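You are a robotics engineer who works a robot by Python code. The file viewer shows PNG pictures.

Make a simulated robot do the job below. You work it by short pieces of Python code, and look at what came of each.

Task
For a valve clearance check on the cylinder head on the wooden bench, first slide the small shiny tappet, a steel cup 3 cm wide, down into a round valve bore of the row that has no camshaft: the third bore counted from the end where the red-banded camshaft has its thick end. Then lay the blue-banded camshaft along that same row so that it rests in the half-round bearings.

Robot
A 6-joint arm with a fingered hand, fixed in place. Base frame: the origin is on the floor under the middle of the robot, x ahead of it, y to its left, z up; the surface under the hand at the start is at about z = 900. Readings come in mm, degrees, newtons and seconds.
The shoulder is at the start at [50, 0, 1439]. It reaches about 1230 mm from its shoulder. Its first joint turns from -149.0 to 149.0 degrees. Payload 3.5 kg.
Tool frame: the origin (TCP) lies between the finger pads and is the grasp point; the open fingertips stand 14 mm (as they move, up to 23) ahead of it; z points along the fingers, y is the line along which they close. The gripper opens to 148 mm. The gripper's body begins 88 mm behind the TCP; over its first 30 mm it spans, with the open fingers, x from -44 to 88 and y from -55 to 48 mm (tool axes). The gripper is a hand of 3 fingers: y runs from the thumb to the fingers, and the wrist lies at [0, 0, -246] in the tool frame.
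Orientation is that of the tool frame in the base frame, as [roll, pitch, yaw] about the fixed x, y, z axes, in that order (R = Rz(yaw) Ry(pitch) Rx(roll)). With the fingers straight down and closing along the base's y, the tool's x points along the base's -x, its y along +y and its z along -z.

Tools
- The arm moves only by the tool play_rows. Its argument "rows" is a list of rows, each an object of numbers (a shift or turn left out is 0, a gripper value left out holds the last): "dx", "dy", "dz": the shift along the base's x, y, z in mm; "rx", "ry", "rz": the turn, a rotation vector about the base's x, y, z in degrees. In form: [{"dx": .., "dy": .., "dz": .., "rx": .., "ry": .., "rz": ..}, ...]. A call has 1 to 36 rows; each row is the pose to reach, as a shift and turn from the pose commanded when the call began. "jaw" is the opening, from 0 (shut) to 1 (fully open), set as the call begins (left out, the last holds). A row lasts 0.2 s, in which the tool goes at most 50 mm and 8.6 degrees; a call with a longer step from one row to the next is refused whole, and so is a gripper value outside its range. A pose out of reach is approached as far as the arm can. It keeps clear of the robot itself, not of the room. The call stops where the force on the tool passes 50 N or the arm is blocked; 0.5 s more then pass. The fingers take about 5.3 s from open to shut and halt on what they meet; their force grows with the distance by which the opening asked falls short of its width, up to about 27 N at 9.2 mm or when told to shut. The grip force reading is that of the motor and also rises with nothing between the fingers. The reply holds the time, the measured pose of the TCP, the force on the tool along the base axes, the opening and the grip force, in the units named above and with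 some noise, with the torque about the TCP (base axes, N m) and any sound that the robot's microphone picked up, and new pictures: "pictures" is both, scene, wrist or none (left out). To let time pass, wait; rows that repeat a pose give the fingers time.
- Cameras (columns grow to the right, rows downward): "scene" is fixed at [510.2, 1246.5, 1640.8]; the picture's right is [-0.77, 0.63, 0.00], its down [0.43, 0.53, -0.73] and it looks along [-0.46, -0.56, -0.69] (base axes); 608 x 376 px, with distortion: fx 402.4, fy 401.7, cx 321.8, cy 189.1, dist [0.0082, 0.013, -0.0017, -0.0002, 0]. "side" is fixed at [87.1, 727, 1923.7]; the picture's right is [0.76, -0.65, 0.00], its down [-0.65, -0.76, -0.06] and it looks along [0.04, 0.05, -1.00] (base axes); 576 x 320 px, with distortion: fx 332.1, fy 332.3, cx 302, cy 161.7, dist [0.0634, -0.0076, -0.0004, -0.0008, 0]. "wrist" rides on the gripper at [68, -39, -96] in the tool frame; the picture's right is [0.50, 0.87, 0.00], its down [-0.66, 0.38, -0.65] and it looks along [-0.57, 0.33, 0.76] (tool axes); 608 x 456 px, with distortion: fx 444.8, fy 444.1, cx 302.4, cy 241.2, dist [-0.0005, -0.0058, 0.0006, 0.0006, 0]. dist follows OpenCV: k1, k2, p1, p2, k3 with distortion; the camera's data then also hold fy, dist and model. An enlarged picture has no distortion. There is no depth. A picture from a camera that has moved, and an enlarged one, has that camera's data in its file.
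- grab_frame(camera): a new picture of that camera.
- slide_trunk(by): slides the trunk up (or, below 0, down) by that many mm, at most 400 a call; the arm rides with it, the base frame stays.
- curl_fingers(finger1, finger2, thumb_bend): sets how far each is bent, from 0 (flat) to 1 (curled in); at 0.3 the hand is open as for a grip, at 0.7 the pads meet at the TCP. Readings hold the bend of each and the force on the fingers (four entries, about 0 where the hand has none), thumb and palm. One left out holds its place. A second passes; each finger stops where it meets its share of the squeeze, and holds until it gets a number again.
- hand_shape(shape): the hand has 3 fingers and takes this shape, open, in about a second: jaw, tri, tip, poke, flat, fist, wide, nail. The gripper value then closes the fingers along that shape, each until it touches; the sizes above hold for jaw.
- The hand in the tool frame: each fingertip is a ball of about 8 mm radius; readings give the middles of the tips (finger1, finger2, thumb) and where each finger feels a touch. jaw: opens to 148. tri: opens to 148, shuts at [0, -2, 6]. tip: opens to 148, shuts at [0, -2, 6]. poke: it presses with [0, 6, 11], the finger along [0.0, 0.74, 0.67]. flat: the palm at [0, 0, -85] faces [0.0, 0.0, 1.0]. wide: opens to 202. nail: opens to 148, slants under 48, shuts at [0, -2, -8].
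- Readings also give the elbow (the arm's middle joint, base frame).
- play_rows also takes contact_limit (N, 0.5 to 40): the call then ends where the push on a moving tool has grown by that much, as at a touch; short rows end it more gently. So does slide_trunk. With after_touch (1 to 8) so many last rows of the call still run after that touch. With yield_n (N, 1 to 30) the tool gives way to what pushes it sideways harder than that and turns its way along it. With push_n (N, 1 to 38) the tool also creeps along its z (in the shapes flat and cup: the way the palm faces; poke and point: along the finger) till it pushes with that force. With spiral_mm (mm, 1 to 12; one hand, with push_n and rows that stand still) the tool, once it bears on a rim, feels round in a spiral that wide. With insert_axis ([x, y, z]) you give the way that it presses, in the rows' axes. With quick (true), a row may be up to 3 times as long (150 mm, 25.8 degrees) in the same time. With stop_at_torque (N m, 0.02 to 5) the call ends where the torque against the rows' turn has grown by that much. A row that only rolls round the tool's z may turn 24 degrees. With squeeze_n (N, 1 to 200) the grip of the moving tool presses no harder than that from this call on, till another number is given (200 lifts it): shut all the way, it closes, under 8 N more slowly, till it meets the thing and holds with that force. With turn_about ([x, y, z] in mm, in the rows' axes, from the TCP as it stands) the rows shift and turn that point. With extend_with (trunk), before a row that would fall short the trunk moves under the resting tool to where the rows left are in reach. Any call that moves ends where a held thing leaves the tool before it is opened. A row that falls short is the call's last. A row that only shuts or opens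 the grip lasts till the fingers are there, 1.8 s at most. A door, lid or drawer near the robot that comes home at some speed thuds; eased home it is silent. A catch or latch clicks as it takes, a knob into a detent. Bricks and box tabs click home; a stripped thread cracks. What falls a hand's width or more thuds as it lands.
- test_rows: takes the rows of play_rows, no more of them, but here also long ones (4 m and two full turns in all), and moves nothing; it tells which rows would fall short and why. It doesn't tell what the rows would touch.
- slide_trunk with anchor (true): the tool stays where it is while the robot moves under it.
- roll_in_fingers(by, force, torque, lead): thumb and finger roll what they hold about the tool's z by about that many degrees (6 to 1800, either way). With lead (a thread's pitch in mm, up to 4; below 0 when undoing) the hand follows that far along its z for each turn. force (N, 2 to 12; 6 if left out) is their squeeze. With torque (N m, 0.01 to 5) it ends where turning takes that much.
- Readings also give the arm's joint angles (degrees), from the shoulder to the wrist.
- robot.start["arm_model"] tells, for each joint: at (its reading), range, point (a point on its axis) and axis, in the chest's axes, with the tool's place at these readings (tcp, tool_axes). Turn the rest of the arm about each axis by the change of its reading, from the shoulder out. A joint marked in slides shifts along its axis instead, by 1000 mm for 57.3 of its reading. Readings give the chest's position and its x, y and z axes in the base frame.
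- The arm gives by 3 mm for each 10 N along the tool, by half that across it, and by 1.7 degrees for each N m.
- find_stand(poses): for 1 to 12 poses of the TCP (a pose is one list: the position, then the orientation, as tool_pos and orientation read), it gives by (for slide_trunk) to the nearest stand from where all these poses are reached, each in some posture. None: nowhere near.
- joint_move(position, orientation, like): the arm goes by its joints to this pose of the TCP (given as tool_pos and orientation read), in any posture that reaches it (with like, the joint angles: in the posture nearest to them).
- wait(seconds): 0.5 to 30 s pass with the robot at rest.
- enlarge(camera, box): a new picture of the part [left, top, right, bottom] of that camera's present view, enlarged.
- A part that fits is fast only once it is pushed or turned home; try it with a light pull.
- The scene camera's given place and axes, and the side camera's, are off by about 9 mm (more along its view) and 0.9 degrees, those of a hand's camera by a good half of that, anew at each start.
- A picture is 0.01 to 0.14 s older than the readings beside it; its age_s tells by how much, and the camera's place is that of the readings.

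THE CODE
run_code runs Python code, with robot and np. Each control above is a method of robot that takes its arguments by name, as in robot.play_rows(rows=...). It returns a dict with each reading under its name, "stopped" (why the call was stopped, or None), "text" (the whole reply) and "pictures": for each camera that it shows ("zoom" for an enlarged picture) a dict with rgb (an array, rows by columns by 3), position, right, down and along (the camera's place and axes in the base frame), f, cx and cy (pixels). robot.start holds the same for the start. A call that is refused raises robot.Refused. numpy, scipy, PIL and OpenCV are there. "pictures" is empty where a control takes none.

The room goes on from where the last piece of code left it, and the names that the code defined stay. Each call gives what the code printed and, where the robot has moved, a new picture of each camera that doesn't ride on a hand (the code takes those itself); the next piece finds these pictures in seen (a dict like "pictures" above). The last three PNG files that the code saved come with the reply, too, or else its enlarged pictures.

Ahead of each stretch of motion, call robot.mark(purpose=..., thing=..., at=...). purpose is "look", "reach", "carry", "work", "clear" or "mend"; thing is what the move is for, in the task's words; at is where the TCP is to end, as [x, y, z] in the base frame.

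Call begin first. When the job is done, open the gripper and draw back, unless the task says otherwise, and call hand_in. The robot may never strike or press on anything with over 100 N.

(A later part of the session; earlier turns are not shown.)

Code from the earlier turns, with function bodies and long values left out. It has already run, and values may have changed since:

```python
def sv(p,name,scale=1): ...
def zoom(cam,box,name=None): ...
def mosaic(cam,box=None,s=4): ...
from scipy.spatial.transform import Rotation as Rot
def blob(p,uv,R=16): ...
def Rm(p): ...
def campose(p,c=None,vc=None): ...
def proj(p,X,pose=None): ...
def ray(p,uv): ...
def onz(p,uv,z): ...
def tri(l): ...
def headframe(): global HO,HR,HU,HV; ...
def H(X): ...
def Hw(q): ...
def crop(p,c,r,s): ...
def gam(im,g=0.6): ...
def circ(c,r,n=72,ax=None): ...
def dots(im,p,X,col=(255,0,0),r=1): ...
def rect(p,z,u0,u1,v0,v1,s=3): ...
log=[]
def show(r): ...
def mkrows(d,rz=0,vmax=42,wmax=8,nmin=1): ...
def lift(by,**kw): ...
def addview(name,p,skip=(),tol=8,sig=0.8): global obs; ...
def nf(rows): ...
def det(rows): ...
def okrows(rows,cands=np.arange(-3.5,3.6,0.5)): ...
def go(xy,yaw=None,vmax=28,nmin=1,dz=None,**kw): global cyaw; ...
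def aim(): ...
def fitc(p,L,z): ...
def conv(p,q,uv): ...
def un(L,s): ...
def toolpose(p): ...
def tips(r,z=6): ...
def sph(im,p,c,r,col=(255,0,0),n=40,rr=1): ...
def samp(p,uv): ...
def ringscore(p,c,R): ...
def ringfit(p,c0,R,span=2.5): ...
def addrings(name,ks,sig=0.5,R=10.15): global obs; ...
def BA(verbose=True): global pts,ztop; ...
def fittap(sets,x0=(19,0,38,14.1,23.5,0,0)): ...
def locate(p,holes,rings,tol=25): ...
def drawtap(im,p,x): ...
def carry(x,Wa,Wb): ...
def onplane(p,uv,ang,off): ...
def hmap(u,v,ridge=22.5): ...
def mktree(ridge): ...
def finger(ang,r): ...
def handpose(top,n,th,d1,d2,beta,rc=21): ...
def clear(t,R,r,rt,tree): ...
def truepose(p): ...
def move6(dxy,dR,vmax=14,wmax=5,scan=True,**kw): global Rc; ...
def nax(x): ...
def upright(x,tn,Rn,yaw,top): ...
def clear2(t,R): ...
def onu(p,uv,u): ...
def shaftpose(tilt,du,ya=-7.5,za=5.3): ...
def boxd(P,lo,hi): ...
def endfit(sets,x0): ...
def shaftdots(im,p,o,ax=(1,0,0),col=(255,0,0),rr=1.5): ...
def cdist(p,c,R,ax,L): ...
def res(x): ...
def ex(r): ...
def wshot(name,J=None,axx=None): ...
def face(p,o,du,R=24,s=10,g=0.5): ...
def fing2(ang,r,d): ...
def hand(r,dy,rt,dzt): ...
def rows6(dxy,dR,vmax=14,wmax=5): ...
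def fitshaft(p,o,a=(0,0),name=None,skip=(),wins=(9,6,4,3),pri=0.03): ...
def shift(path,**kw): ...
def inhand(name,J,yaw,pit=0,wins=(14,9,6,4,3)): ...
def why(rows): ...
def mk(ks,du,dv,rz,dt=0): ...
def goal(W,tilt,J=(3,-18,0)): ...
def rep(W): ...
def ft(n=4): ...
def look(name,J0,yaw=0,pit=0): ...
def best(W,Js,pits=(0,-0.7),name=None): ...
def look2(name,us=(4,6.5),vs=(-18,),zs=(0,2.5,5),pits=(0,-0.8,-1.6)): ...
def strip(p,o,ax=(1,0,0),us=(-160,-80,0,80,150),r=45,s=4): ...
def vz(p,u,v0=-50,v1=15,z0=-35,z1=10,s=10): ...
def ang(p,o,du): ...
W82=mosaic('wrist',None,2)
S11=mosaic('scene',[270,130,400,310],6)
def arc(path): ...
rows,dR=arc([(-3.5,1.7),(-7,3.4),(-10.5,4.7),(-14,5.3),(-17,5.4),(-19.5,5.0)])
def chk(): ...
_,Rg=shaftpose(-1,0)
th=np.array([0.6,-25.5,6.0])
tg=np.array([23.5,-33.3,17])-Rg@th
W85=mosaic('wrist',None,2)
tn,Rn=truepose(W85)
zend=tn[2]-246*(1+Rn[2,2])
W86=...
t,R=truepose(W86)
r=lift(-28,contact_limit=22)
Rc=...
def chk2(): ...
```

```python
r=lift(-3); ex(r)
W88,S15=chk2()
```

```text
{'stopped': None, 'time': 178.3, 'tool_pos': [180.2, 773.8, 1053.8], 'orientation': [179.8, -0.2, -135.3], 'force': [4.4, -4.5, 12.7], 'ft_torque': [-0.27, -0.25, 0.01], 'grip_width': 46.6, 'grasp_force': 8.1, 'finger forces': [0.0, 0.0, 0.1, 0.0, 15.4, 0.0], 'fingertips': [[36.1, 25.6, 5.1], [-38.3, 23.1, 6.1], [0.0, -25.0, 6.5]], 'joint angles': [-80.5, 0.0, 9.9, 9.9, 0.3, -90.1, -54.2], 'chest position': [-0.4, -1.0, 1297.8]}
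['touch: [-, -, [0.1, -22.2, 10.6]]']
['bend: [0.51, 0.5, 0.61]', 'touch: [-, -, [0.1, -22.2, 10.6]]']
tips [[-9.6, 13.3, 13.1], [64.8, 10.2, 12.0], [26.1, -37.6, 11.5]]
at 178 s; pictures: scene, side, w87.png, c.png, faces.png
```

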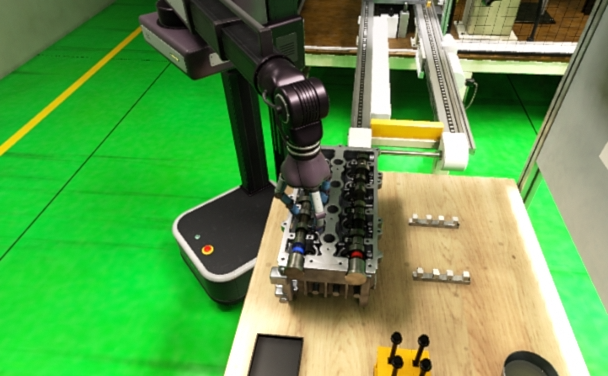

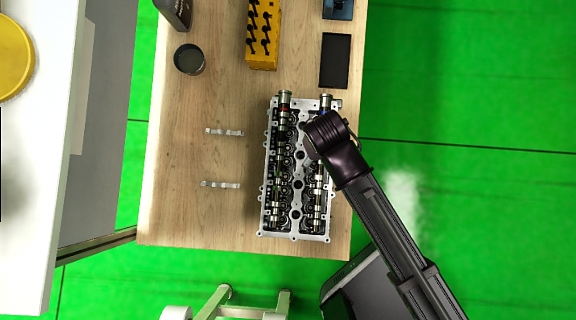

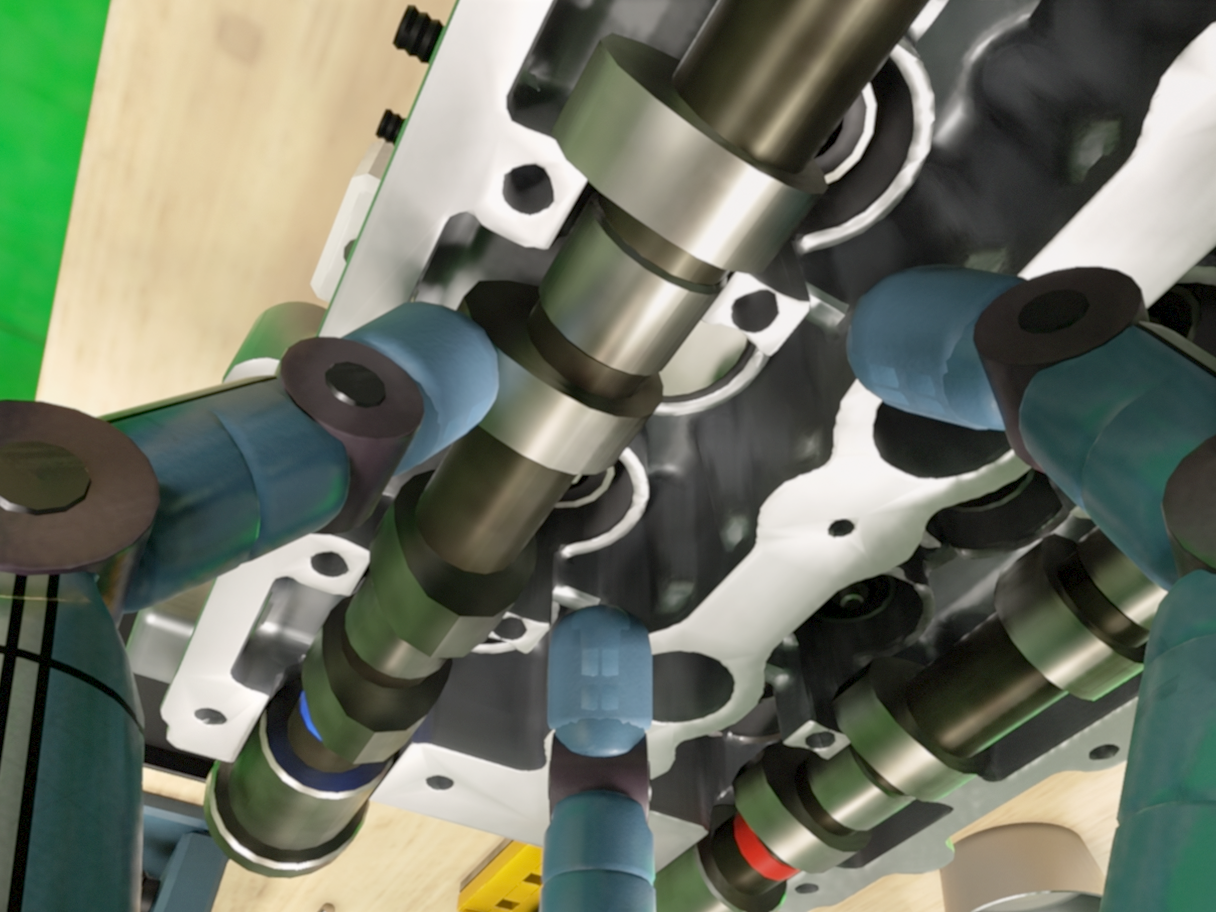

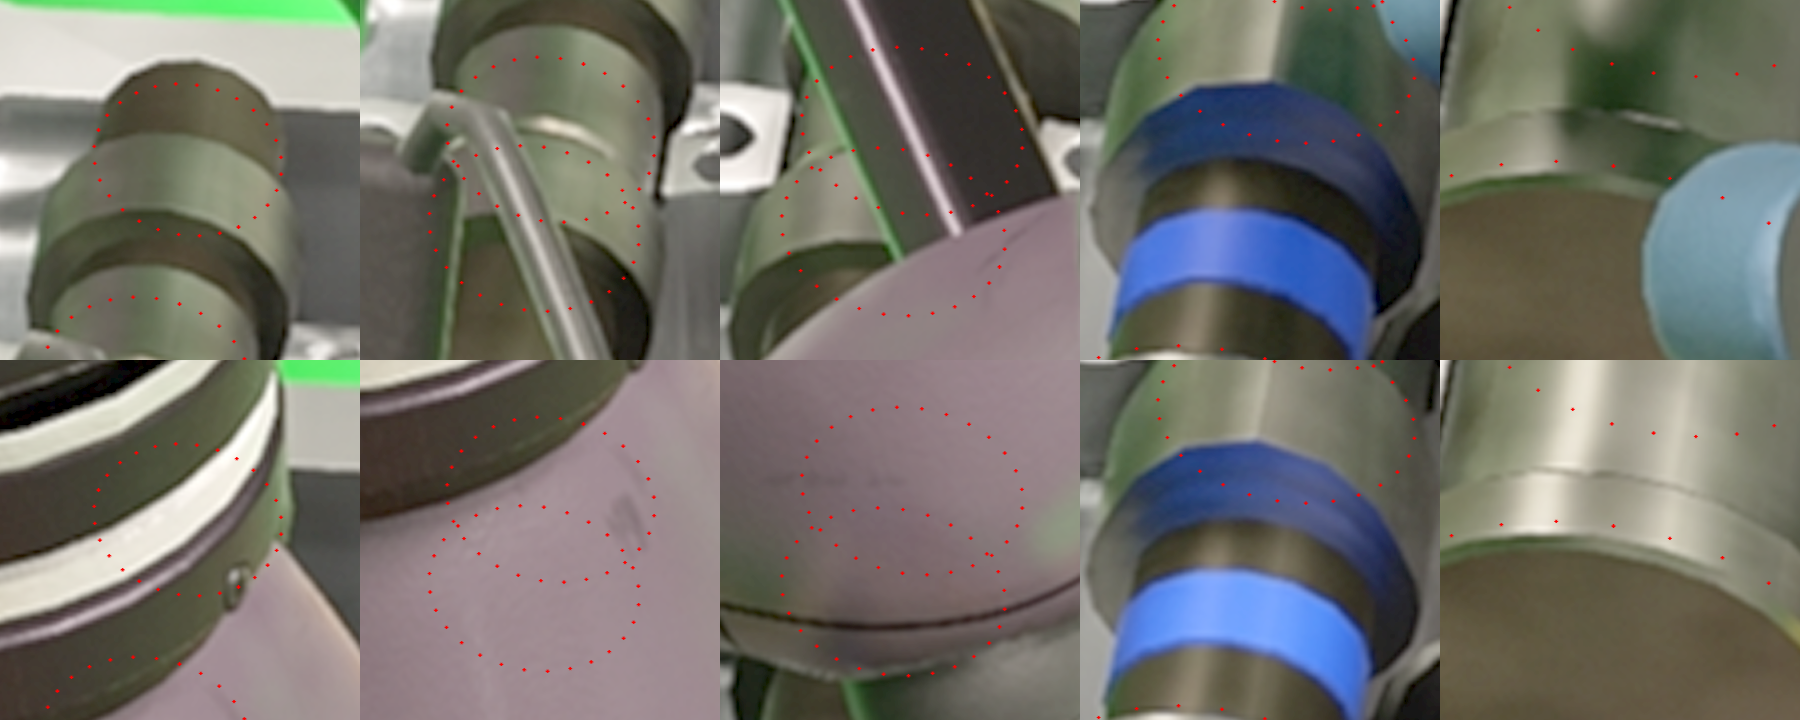

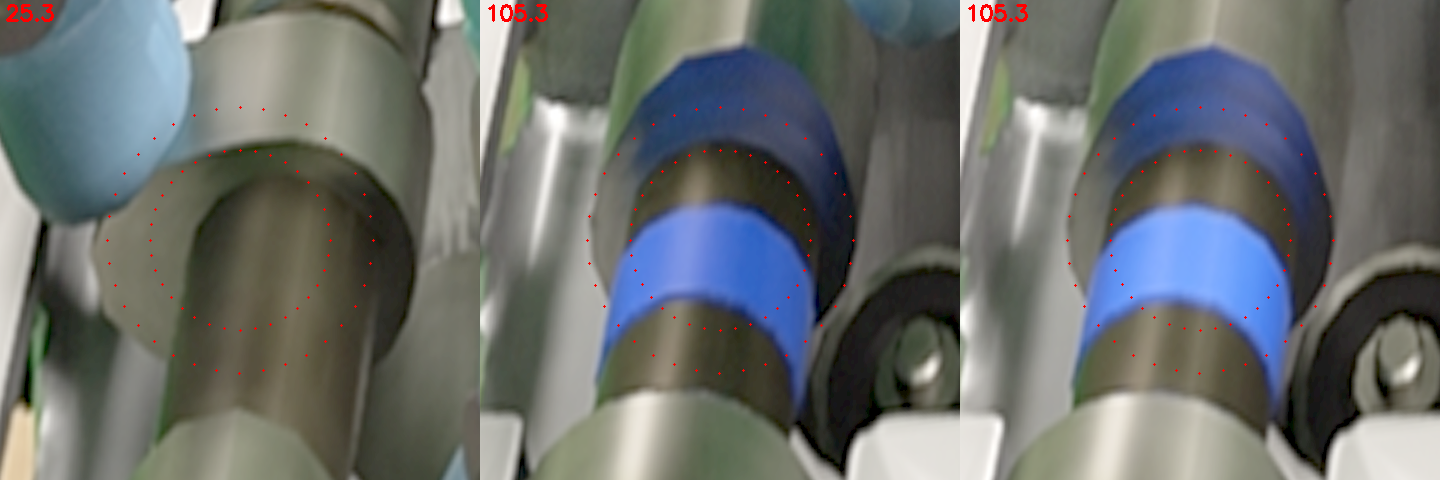

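```python
r=shift([(0.3,-2.2),(0.6,-4.4),(0.8,-6)])
W89,S16=chk2()
```

```text
ok [-2.5 -2.  -1.5 -1.  -0.5  0.   0.5  1.   1.5  2. ] dz -0.25 rows 3
{'stopped': None, 'time': 179.6, 'tool_pos': [182.5, 771.1, 1051.1], 'orientation': [179.7, -0.2, -135.3], 'force': [2.0, -2.2, 4.6], 'ft_torque': [-0.06, -0.1, 0.02], 'grip_width': 47.1, 'grasp_force': 2.0, 'finger forces': [0.0, 0.1, 0.0, 0.0, 3.6, 0.0], 'fingertips': [[36.1, 25.6, 5.1], [-38.3, 23.1, 6.1], [0.9, -25.1, 7.7]], 'joint angles': [-80.2, 0.0, 9.9, 9.8, 0.4, -90.0, -54.6], 'chest position': [-0.7, -0.4, 1297.4]}
['touch: [-, -, [0.2, -20.2, 12.4]]', "joints allow a turn about the tool's z of: [220.0, -110.0]"]
['bend: [0.51, 0.5, 0.64]', 'touch: [-, -, [0.2, -20.2, 12.4]]']
tips [[-9.9, 11.9, 10.0], [64.5, 9.0, 8.8], [25.1, -39.0, 6.9]]
at 180 s; pictures: scene, side, w87.png, c.png, faces.png
```

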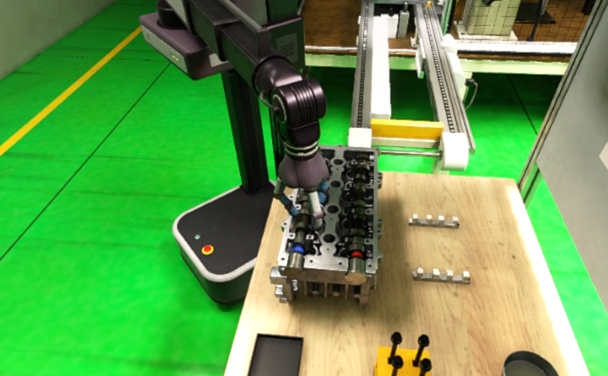

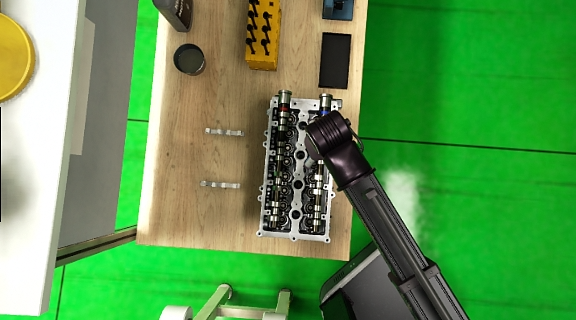

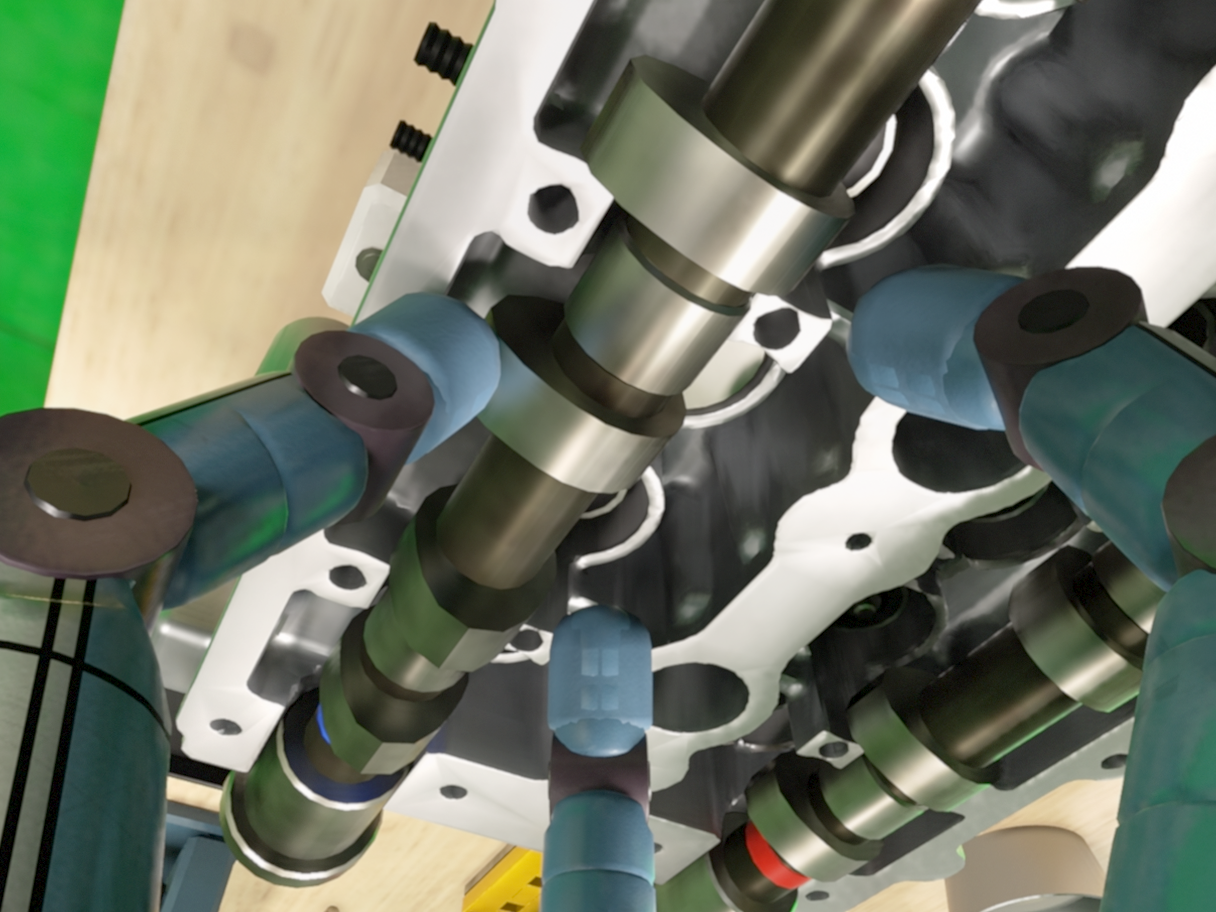

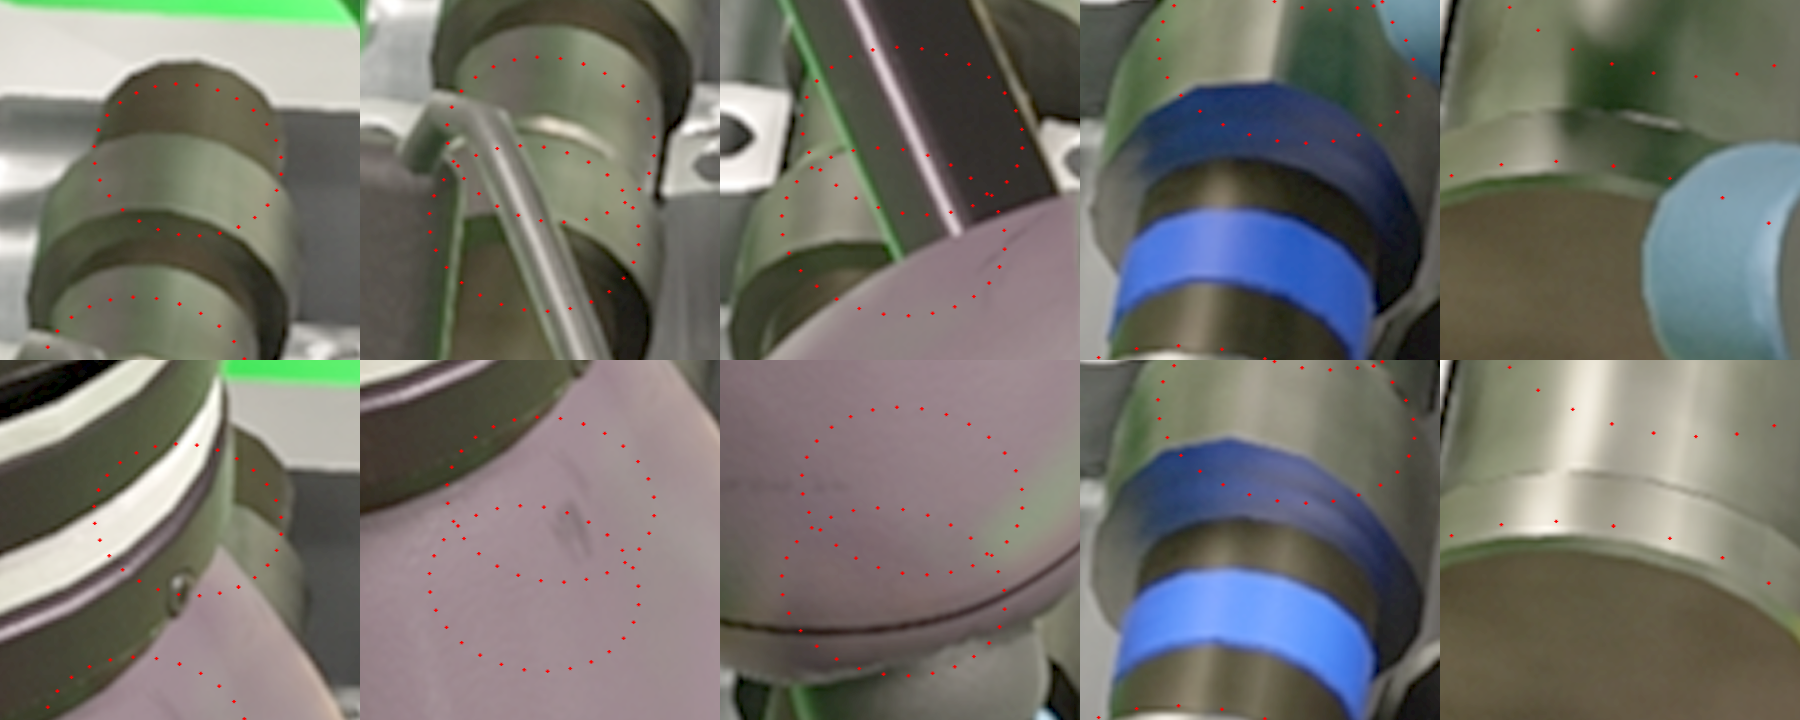

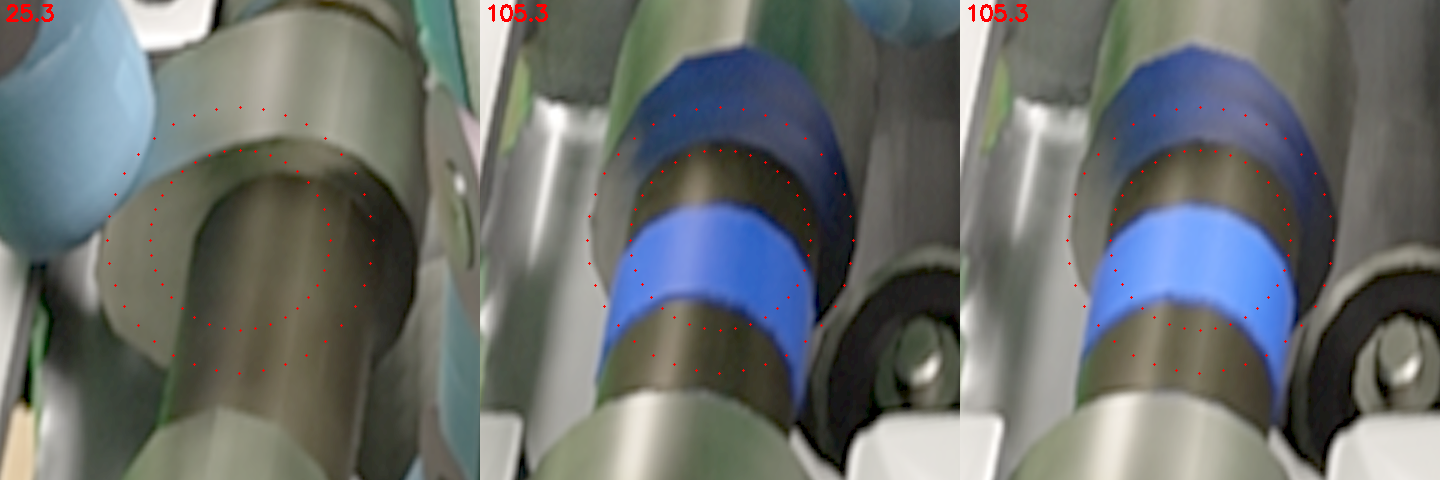

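```python
Rg=Rot.from_euler('y',-12,degrees=True).as_matrix()@shaftpose(10,0)[1]
f1=np.array(log[-1]['fingertips'][0]); f2=np.array(log[-1]['fingertips'][1])
tg=np.array([-53.5,8.7,-6.5])-Rg@f1
print(tg,'f2',tg+Rg@f2,'thumb',tg+Rg@np.array([0,-54,6.]),'cam',tg+Rg@np.array([68,-39,-96.]))
robot.mark(purpose='reach',thing='blue-banded camshaft',at=[float(x) for x in Hw(tg)])
z0=log[-1]['chest position'][2]
r=lift(26); ex(r)
if r['stopped']:
    Rc=Rot.from_euler('xyz',r['orientation'],degrees=True); left=26-(r['chest position'][2]-z0)
    if left>3: r=lift(left); ex(r)
S17=mosaic('scene',[270,130,400,310],6)
W90=mosaic('wrist',None,2); locate(W90,['E0o','E1i','E2i','E2o','E1o','m2'],[]); tn,Rn=truepose(W90); print(tn)
print(why(rows6((HR@(tg-tn))[:2],Rot.from_matrix(HR@Rg@Rn.T@HR.T),vmax=20)))
sv(np.vstack([strip(S11,[4.8,-18,0],us=(-200,-160,0,100,150)),strip(S17,[4.8,-18,0],us=(-200,-160,0,100,150))]),'c.png')
D6=mosaic('side',[255,75,351,250],6); sv(rect(D6,0,-225,-40,-65,35,8),'d6.png')
```

```text
[-20.16 -15.63  10.27] f2 [19.39  6.06  8.43] thumb [-20.88 -69.85  13.66] cam [-107.74  -37.36   95.23]
{'stopped': None, 'time': 180.7, 'tool_pos': [181.1, 772.2, 1076.5], 'orientation': [179.0, -0.1, -135.2], 'force': [-0.4, 0.4, 0.3], 'ft_torque': [0.0, 0.0, 0.0], 'grip_width': 48.8, 'grasp_force': 0.0, 'finger forces': [0.0, 0.0, 0.0, 0.0, 0.0, 0.1], 'fingertips': [[36.1, 25.6, 5.1], [-38.3, 23.1, 6.1], [0.1, -26.9, 5.9]], 'joint angles': [-80.1, 0.0, 9.8, 9.8, 0.9, -89.7, -54.6], 'chest position': [-0.9, 0.5, 1323.2]}
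['bend: [0.51, 0.5, 0.59]']
{'E0o': 0.7, 'E2i': 0.5, 'E2o': 0.1, 'm2': 0.2} [0.01 0.   0.36 0.02 0.   0.04]
[ 24.79 -13.13  41.3 ]
every row is in reach
at 181 s; pictures: scene, side, c.png, d6.png
```

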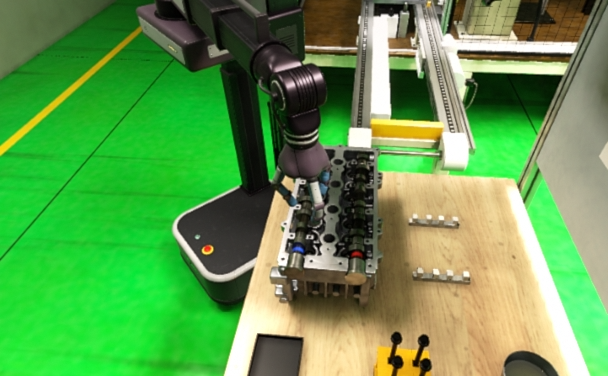

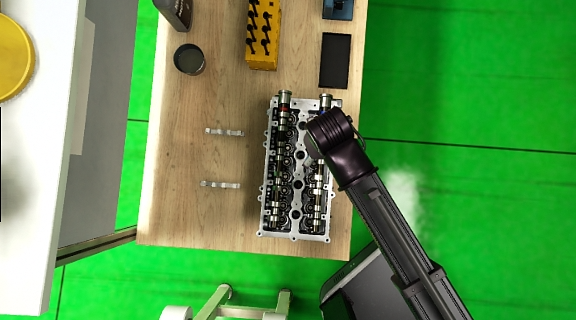

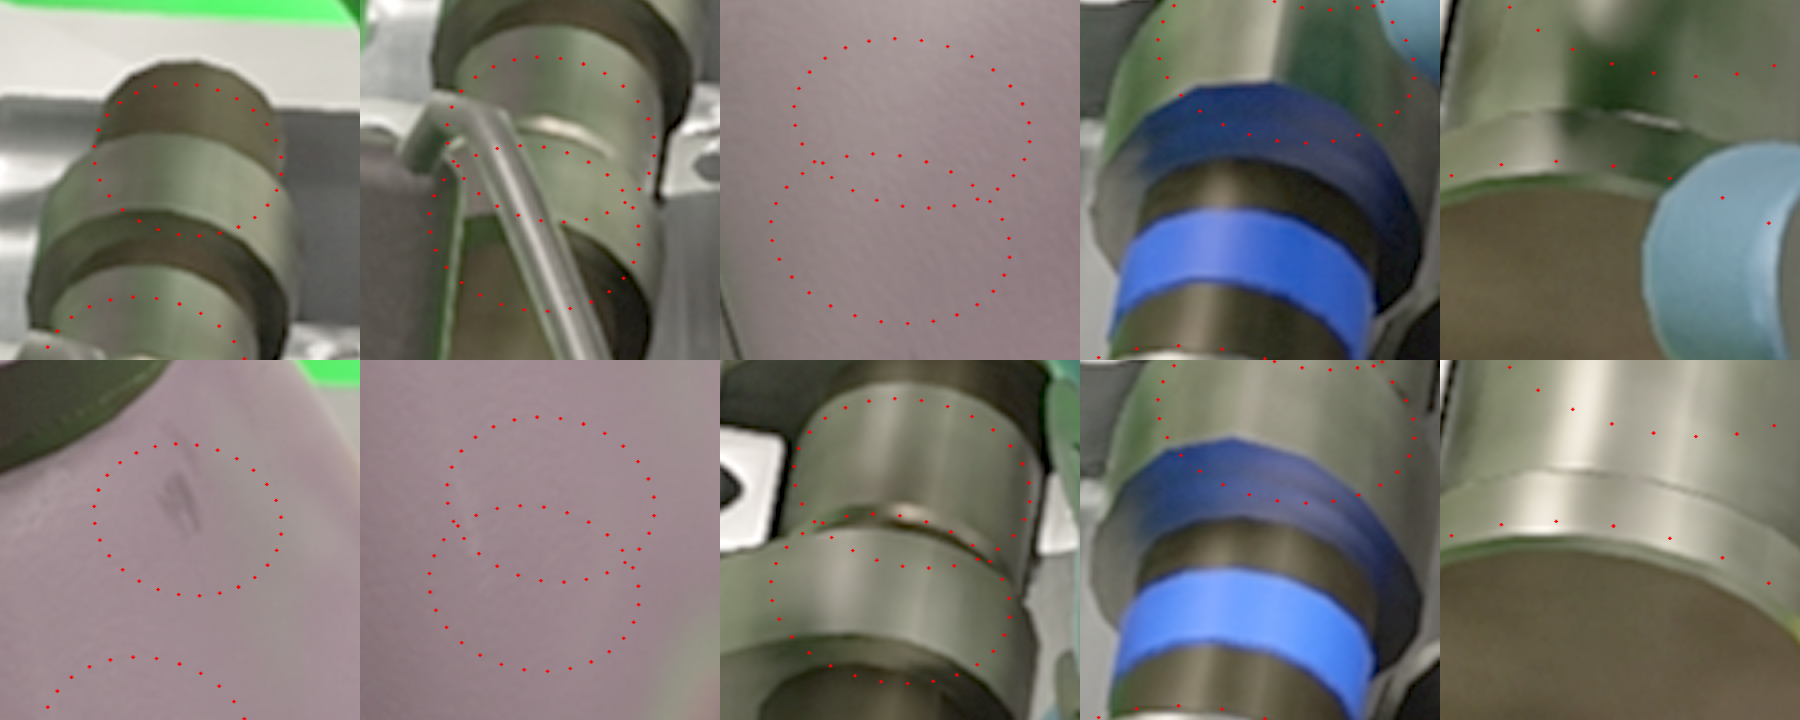

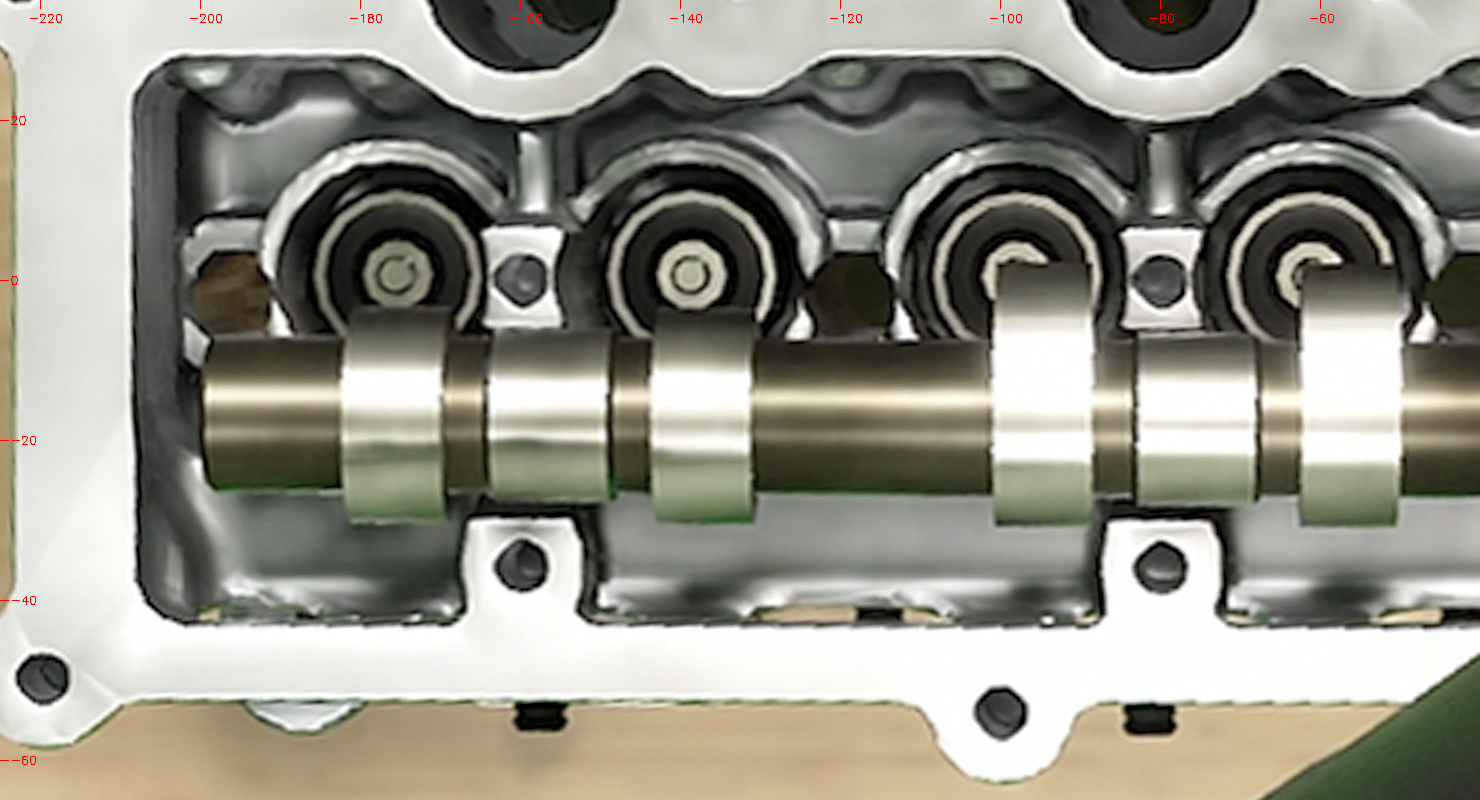

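```python
import inspect
print(tg,tn,Rg,Rn)
print(Rc.as_euler('xyz',degrees=True))
```

```text
[-20.16 -15.63  10.27] [ 24.79 -13.13  41.3 ] [[-0.98  0.04  0.2 ]
 [ 0.    0.98 -0.17]
 [-0.21 -0.17 -0.96]] [[-1.    0.01 -0.  ]
 [ 0.01  1.    0.01]
 [ 0.    0.01 -1.  ]]
[ 178.9    0.1 -135. ]
at 181 s; pictures: none, as the robot has not moved
```

```python
robot.mark(purpose="reach",thing="blue-banded camshaft",at=[float(x) for x in Hw(tg)])
r=show(robot.curl_fingers(thumb_bend=0.45))
r=move6((HR@(tg-tn))[:2],Rot.from_matrix(HR@Rg@Rn.T@HR.T),vmax=20); ex(r)
W91=look2('w91.png',us=(4.7,),zs=(1.2,),pits=(-1.1,))
```

```text
{'stopped': None, 'time': 181.5, 'tool_pos': [180.8, 772.3, 1076.4], 'orientation': [179.0, -0.1, -135.3], 'force': [-1.4, -0.1, 0.1], 'ft_torque': [0.01, 0.03, -0.01], 'grip_width': 72.0, 'grasp_force': 0.1, 'finger forces': [0.0, 0.0, 0.0, 0.1, 0.0, 0.0], 'fingertips': [[36.1, 25.6, 5.1], [-38.3, 23.1, 6.1], [0.7, -53.9, 6.0]], 'joint angles': [-80.1, 0.0, 9.8, 9.8, 0.9, -89.7, -54.6], 'chest position': [-0.9, 0.5, 1323.1]}
['mean force: [-0.07, 0.0, -0.08]']
ok [-2.  -1.5 -1.  -0.5  0.   0.5  1.   1.5  2. ] dz 0.0 rows 5
{'stopped': None, 'time': 183.0, 'tool_pos': [150.9, 739.6, 1086.1], 'orientation': [-170.5, 12.1, -134.7], 'force': [-0.2, -0.5, -0.7], 'ft_torque': [-0.01, 0.01, -0.01], 'grip_width': 72.1, 'grasp_force': 0.1, 'finger forces': [0.0, 0.0, 0.1, 0.0, 0.0, 0.0], 'fingertips': [[36.1, 25.6, 5.1], [-38.3, 23.1, 6.1], [0.7, -53.9, 6.0]], 'joint angles': [-87.2, 0.0, 8.4, 8.3, -15.2, -87.5, -46.8], 'chest position': [-0.9, 0.4, 1323.5]}
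["joints allow a turn about the tool's z of: [210.0, -120.0]"]
['bend: [0.51, 0.5, 0.45]']
{'E0o': 1.1, 'E1i': 0.5, 'E2i': 0.4, 'e2': 0.7, 'm2': 0.5, 'ring4': 0.3} [-0.16  0.38  0.27  0.02 -0.    0.07]
[(54, [4.4, -17.5, 1.9])]
n 51 med 0.47 J [  4.36 -17.49   1.9 ] yaw,pitch [-0.29 -1.21] in tool [-14.18   6.19  52.66] [ 1.6  13.21]
J [  4.36 -17.49   1.9 ] yaw,pitch [-0.29 -1.21] thin [-158.6   -16.67    5.34] thick [141.33 -18.18  -1.  ] tips [[-54.2, 9.2, 34.0], [18.7, 6.9, 49.2], [-21.7, -69.2, 53.4]]
TCP [-20.71 -15.09  50.67]
at 183 s; pictures: scene, side, w91.png
```

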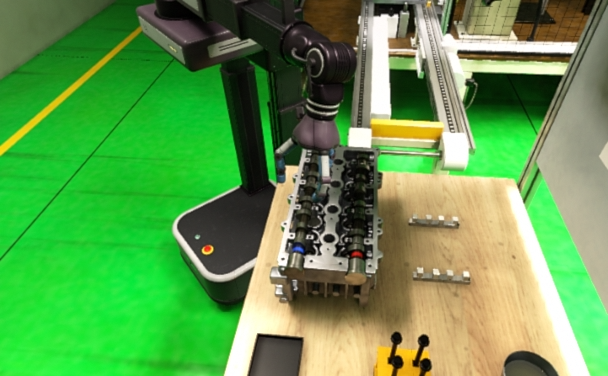

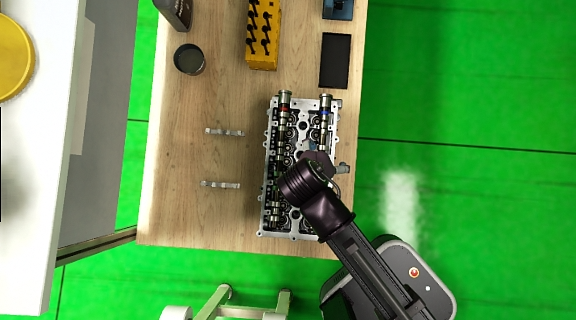

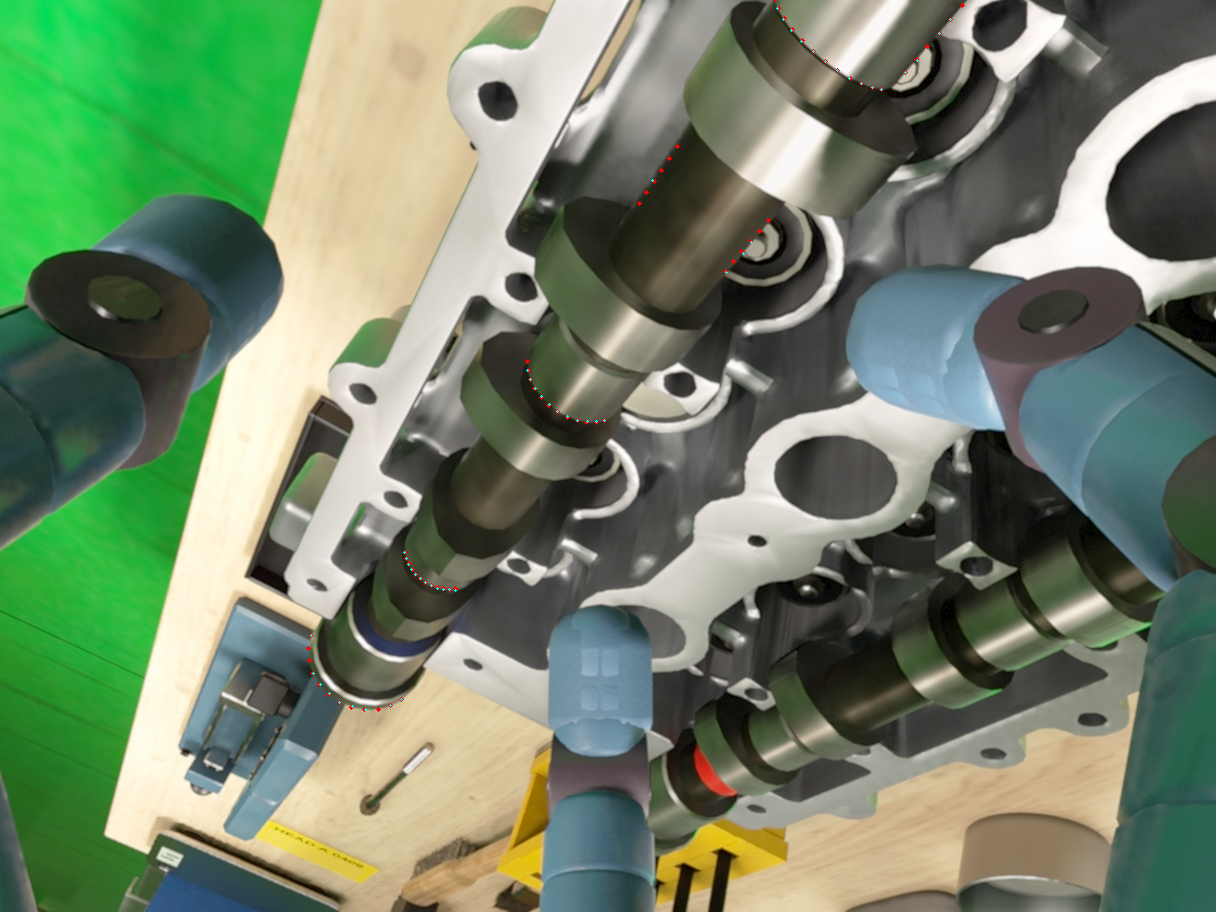

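```python
r=lift(-40.5,contact_limit=5); ex(r)
W92=look2('w92.png',us=(4.7,),zs=(1.2,),pits=(-1.1,))
```

```text
{'stopped': None, 'time': 186.0, 'tool_pos': [150.2, 738.5, 1046.5], 'orientation': [-170.5, 12.1, -134.7], 'force': [-0.4, -1.0, -0.7], 'ft_torque': [0.05, -0.01, 0.01], 'grip_width': 72.1, 'grasp_force': 0.0, 'finger forces': [0.0, 0.1, 0.0, 0.0, 0.0, 0.0], 'fingertips': [[36.1, 25.6, 5.1], [-38.3, 23.1, 6.1], [0.7, -53.9, 6.0]], 'joint angles': [-87.2, 0.0, 8.4, 8.3, -15.2, -87.5, -46.8], 'chest position': [-1.1, 0.5, 1281.9]}
['bend: [0.51, 0.5, 0.45]']
{'E0o': 0.4, 'E3i': 0.1, 'e2': 0.6, 'm2': 0.2} [-0.91 -0.95 -0.56  0.04 -0.06  0.01]
[(55, [2.9, -17.9, 2.6])]
n 55 med 0.31 J [  2.92 -17.89   2.62] yaw,pitch [ 0.03 -2.5 ] in tool [-21.43  -0.23  12.93] [ 2.14 14.34]
J [  2.92 -17.89   2.62] yaw,pitch [ 0.03 -2.5 ] thin [-159.92  -17.97    9.73] thick [139.79 -17.82  -3.35] tips [[-54.2, 8.6, -6.1], [18.7, 6.3, 9.0], [-21.8, -69.8, 13.4]]
TCP [-20.72 -15.64  10.54]
at 186 s; pictures: scene, side, w92.png
```

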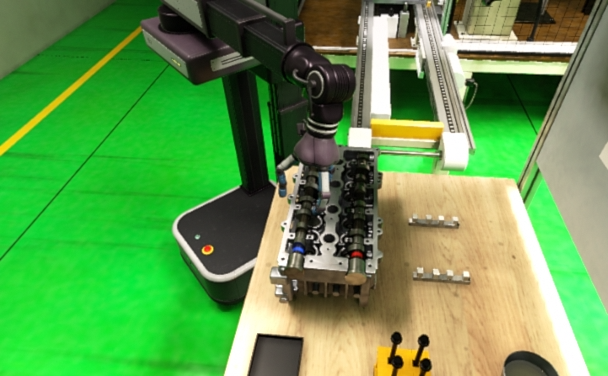

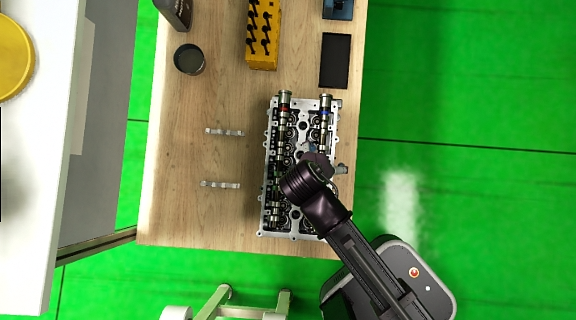

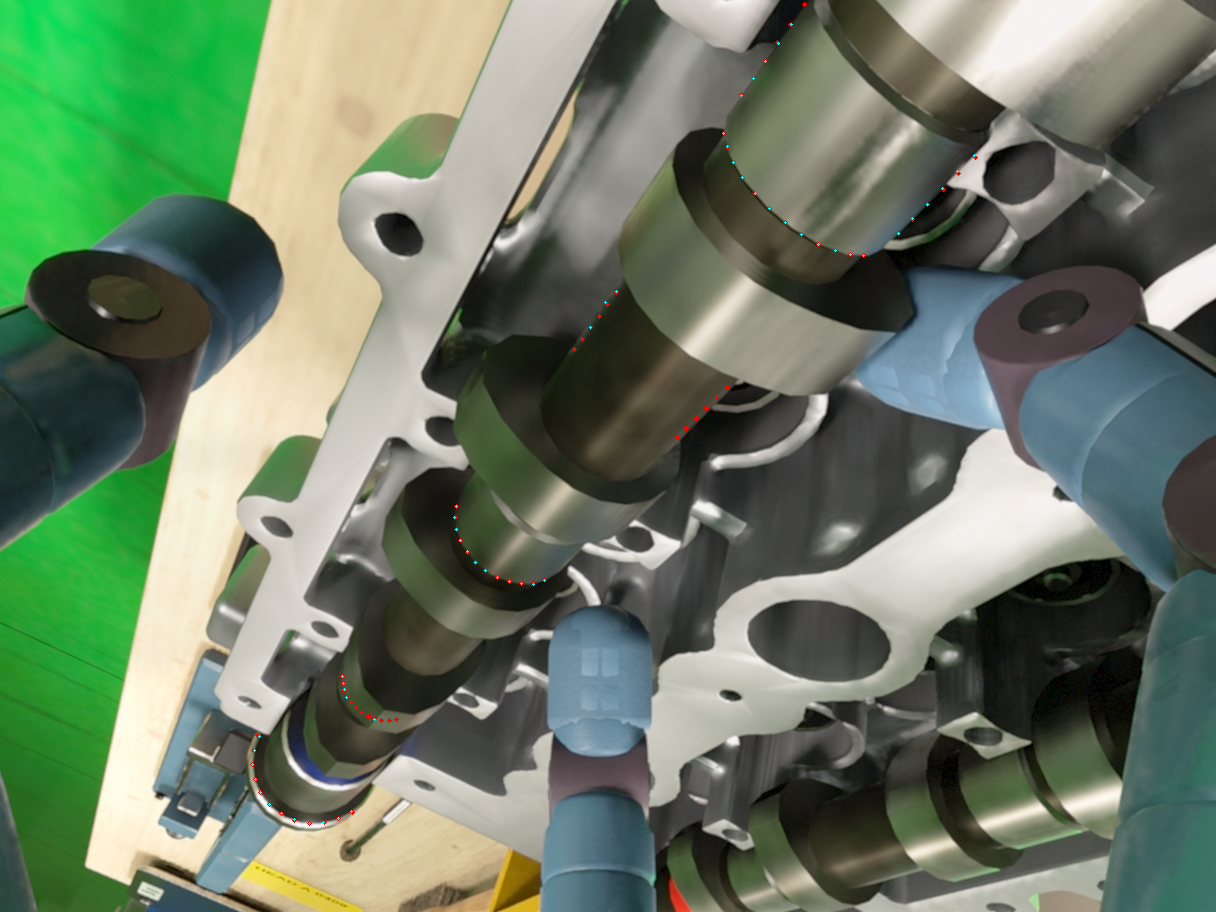

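```python
robot.mark(purpose="work",thing="blue-banded camshaft",at=[float(x) for x in Hw(tg+np.array([0,-8,11]))])
r=shift([(0,-2),(0,-4.5),(0,-7),(0,-8)],contact_limit=5)
print(HR.T@np.array(r['force']))
W93=mosaic('wrist',None,2); sv(W93['rgb'],'w93.png') if False else None
from PIL import Image
Image.fromarray(W93['rgb']).save('w93.png')
```

```text
ok [-2.5 -2.  -1.5 -1.  -0.5  0.   0.5  1.   1.5  2. ] dz -0.25 rows 4
{'stopped': None, 'time': 187.5, 'tool_pos': [153.4, 735.4, 1045.8], 'orientation': [-170.6, 12.1, -134.7], 'force': [-3.5, 3.5, 0.8], 'ft_torque': [0.02, 0.01, -0.06], 'grip_width': 75.3, 'grasp_force': 1.7, 'finger forces': [2.0, 1.2, 0.1, 0.0, 0.0, 0.0], 'fingertips': [[36.5, 28.4, 5.8], [-38.7, 23.3, 5.3], [0.7, -53.9, 6.0]], 'joint angles': [-86.8, 0.0, 8.3, 8.2, -15.0, -87.3, -47.1], 'chest position': [-1.3, 0.8, 1281.9]}
['touch: [[36.0, 22.7, 2.9], [-39.6, 18.5, 12.6], -]', "joints allow a turn about the tool's z of: [220.0, -120.0]"]
['bend: [0.5, 0.5, 0.45]', 'touch: [[36.0, 22.7, 2.9], [-39.6, 18.5, 12.6], -]']
[0.   4.95 0.8 ]
at 187 s; pictures: scene, side, w93.png
```

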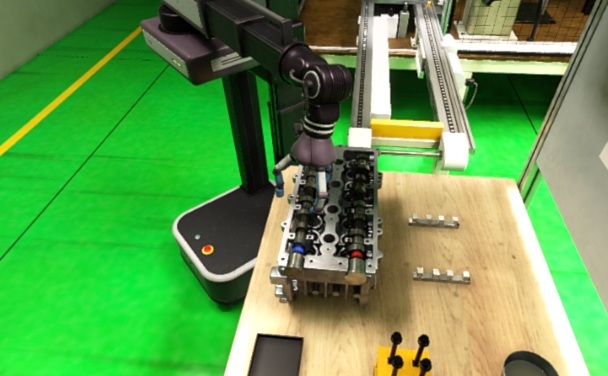

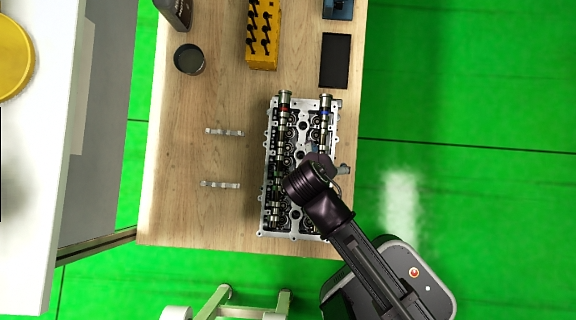

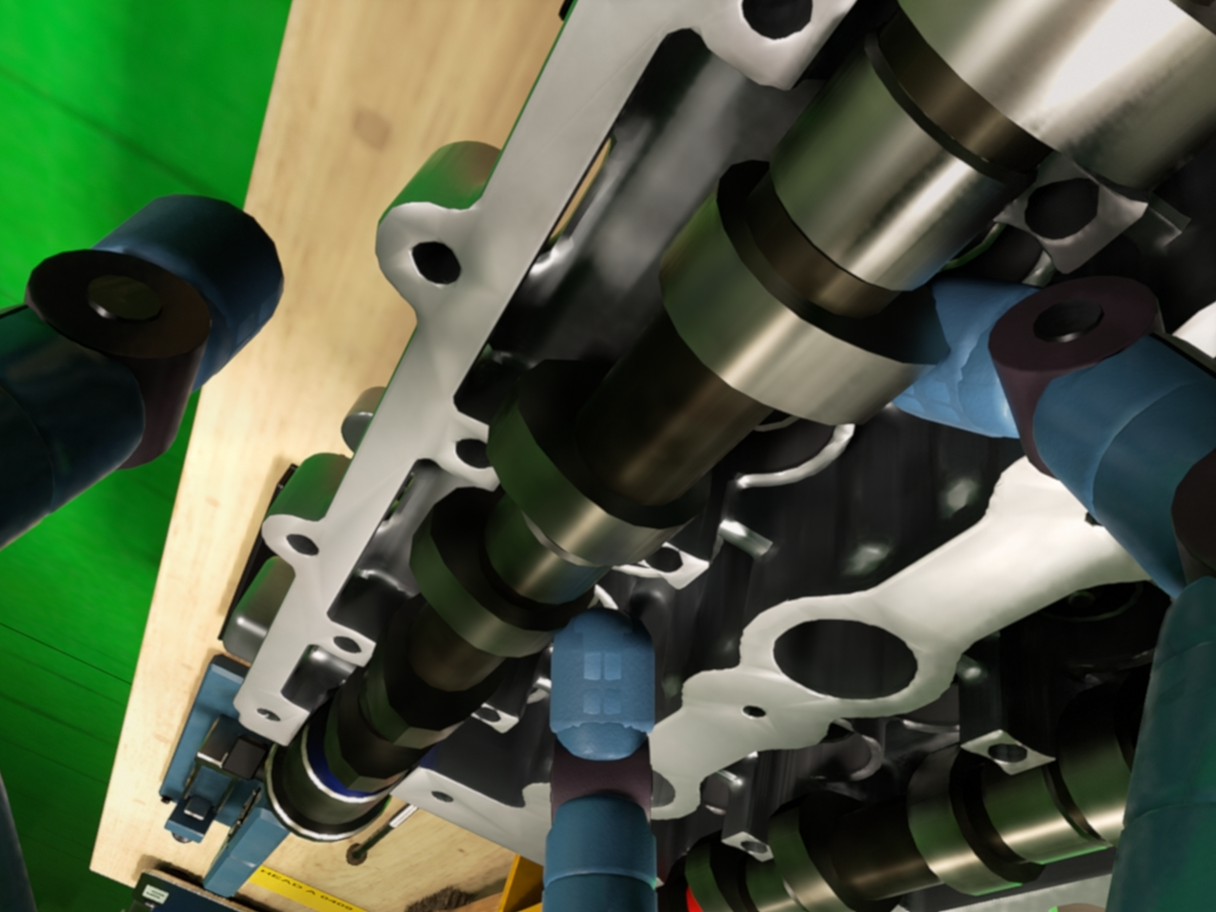

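```python
r=lift(7,contact_limit=12); ex(r)
print(HR.T@np.array(r['force']))
W94=look2('w94.png',us=(4.7,),zs=(1.2,),pits=(-1.1,))
S12=mosaic('scene',[270,130,400,310],6)
a=strip(S11,[4.8,-18,0],us=(-200,-160,-80,0,100,150)); b=strip(S12,[4.8,-18,0],us=(-200,-160,-80,0,100,150))
Image.fromarray(np.vstack([a,b])).save('st.png')
Image.fromarray(np.hstack([face(S11,[4.8,-18,-0.5],105.3),face(S12,[4.8,-18,-0.5],105.3)])).save('fc.png')
```

```text
{'stopped': 'the held thing left the tool; the commanded pose is now the measured one', 'time': 189.1, 'tool_pos': [154.7, 735.4, 1052.0], 'orientation': [-170.5, 12.2, -134.8], 'force': [-1.7, 1.4, -1.7], 'ft_torque': [0.04, -0.08, -0.06], 'grip_width': 76.4, 'grasp_force': 1.7, 'finger forces': [3.0, 0.1, 0.0, 0.0, 0.0, 0.0], 'fingertips': [[36.8, 30.3, 6.5], [-38.8, 23.0, 6.4], [0.7, -53.9, 6.0]], 'joint angles': [-86.9, 0.0, 8.3, 8.2, -15.2, -87.3, -47.0], 'chest position': [-0.6, 1.4, 1288.6]}
['touch: [[36.7, 23.1, 4.0], -, -]']
['bend: [0.49, 0.5, 0.45]', 'touch: [[36.7, 23.1, 4.0], -, -]']
[-0.21  2.19 -1.7 ]
{'E0o': 0.7, 'E3i': 0.4, 'e2': 0.1, 'm2': 0.5} [-0.86  0.2   0.41  0.02 -0.09  0.03]
[(60, [2.7, -18.5, 3.3])]
n 59 med 0.55 J [  2.7  -18.46   3.27] yaw,pitch [ 0.58 -2.8 ] in tool [-20.15   6.42  17.44] [ 2.88 14.58]
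J [  2.7  -18.46   3.27] yaw,pitch [ 0.58 -2.8 ] thin [-160.09  -20.12   11.23] thick [139.53 -17.06  -3.42] tips [[-54.5, 6.8, -2.1], [19.2, -0.2, 15.2], [-22.0, -76.1, 19.6]]
TCP [-20.84 -21.98  16.84]
at 189 s; pictures: scene, side, w94.png, fc.png
```

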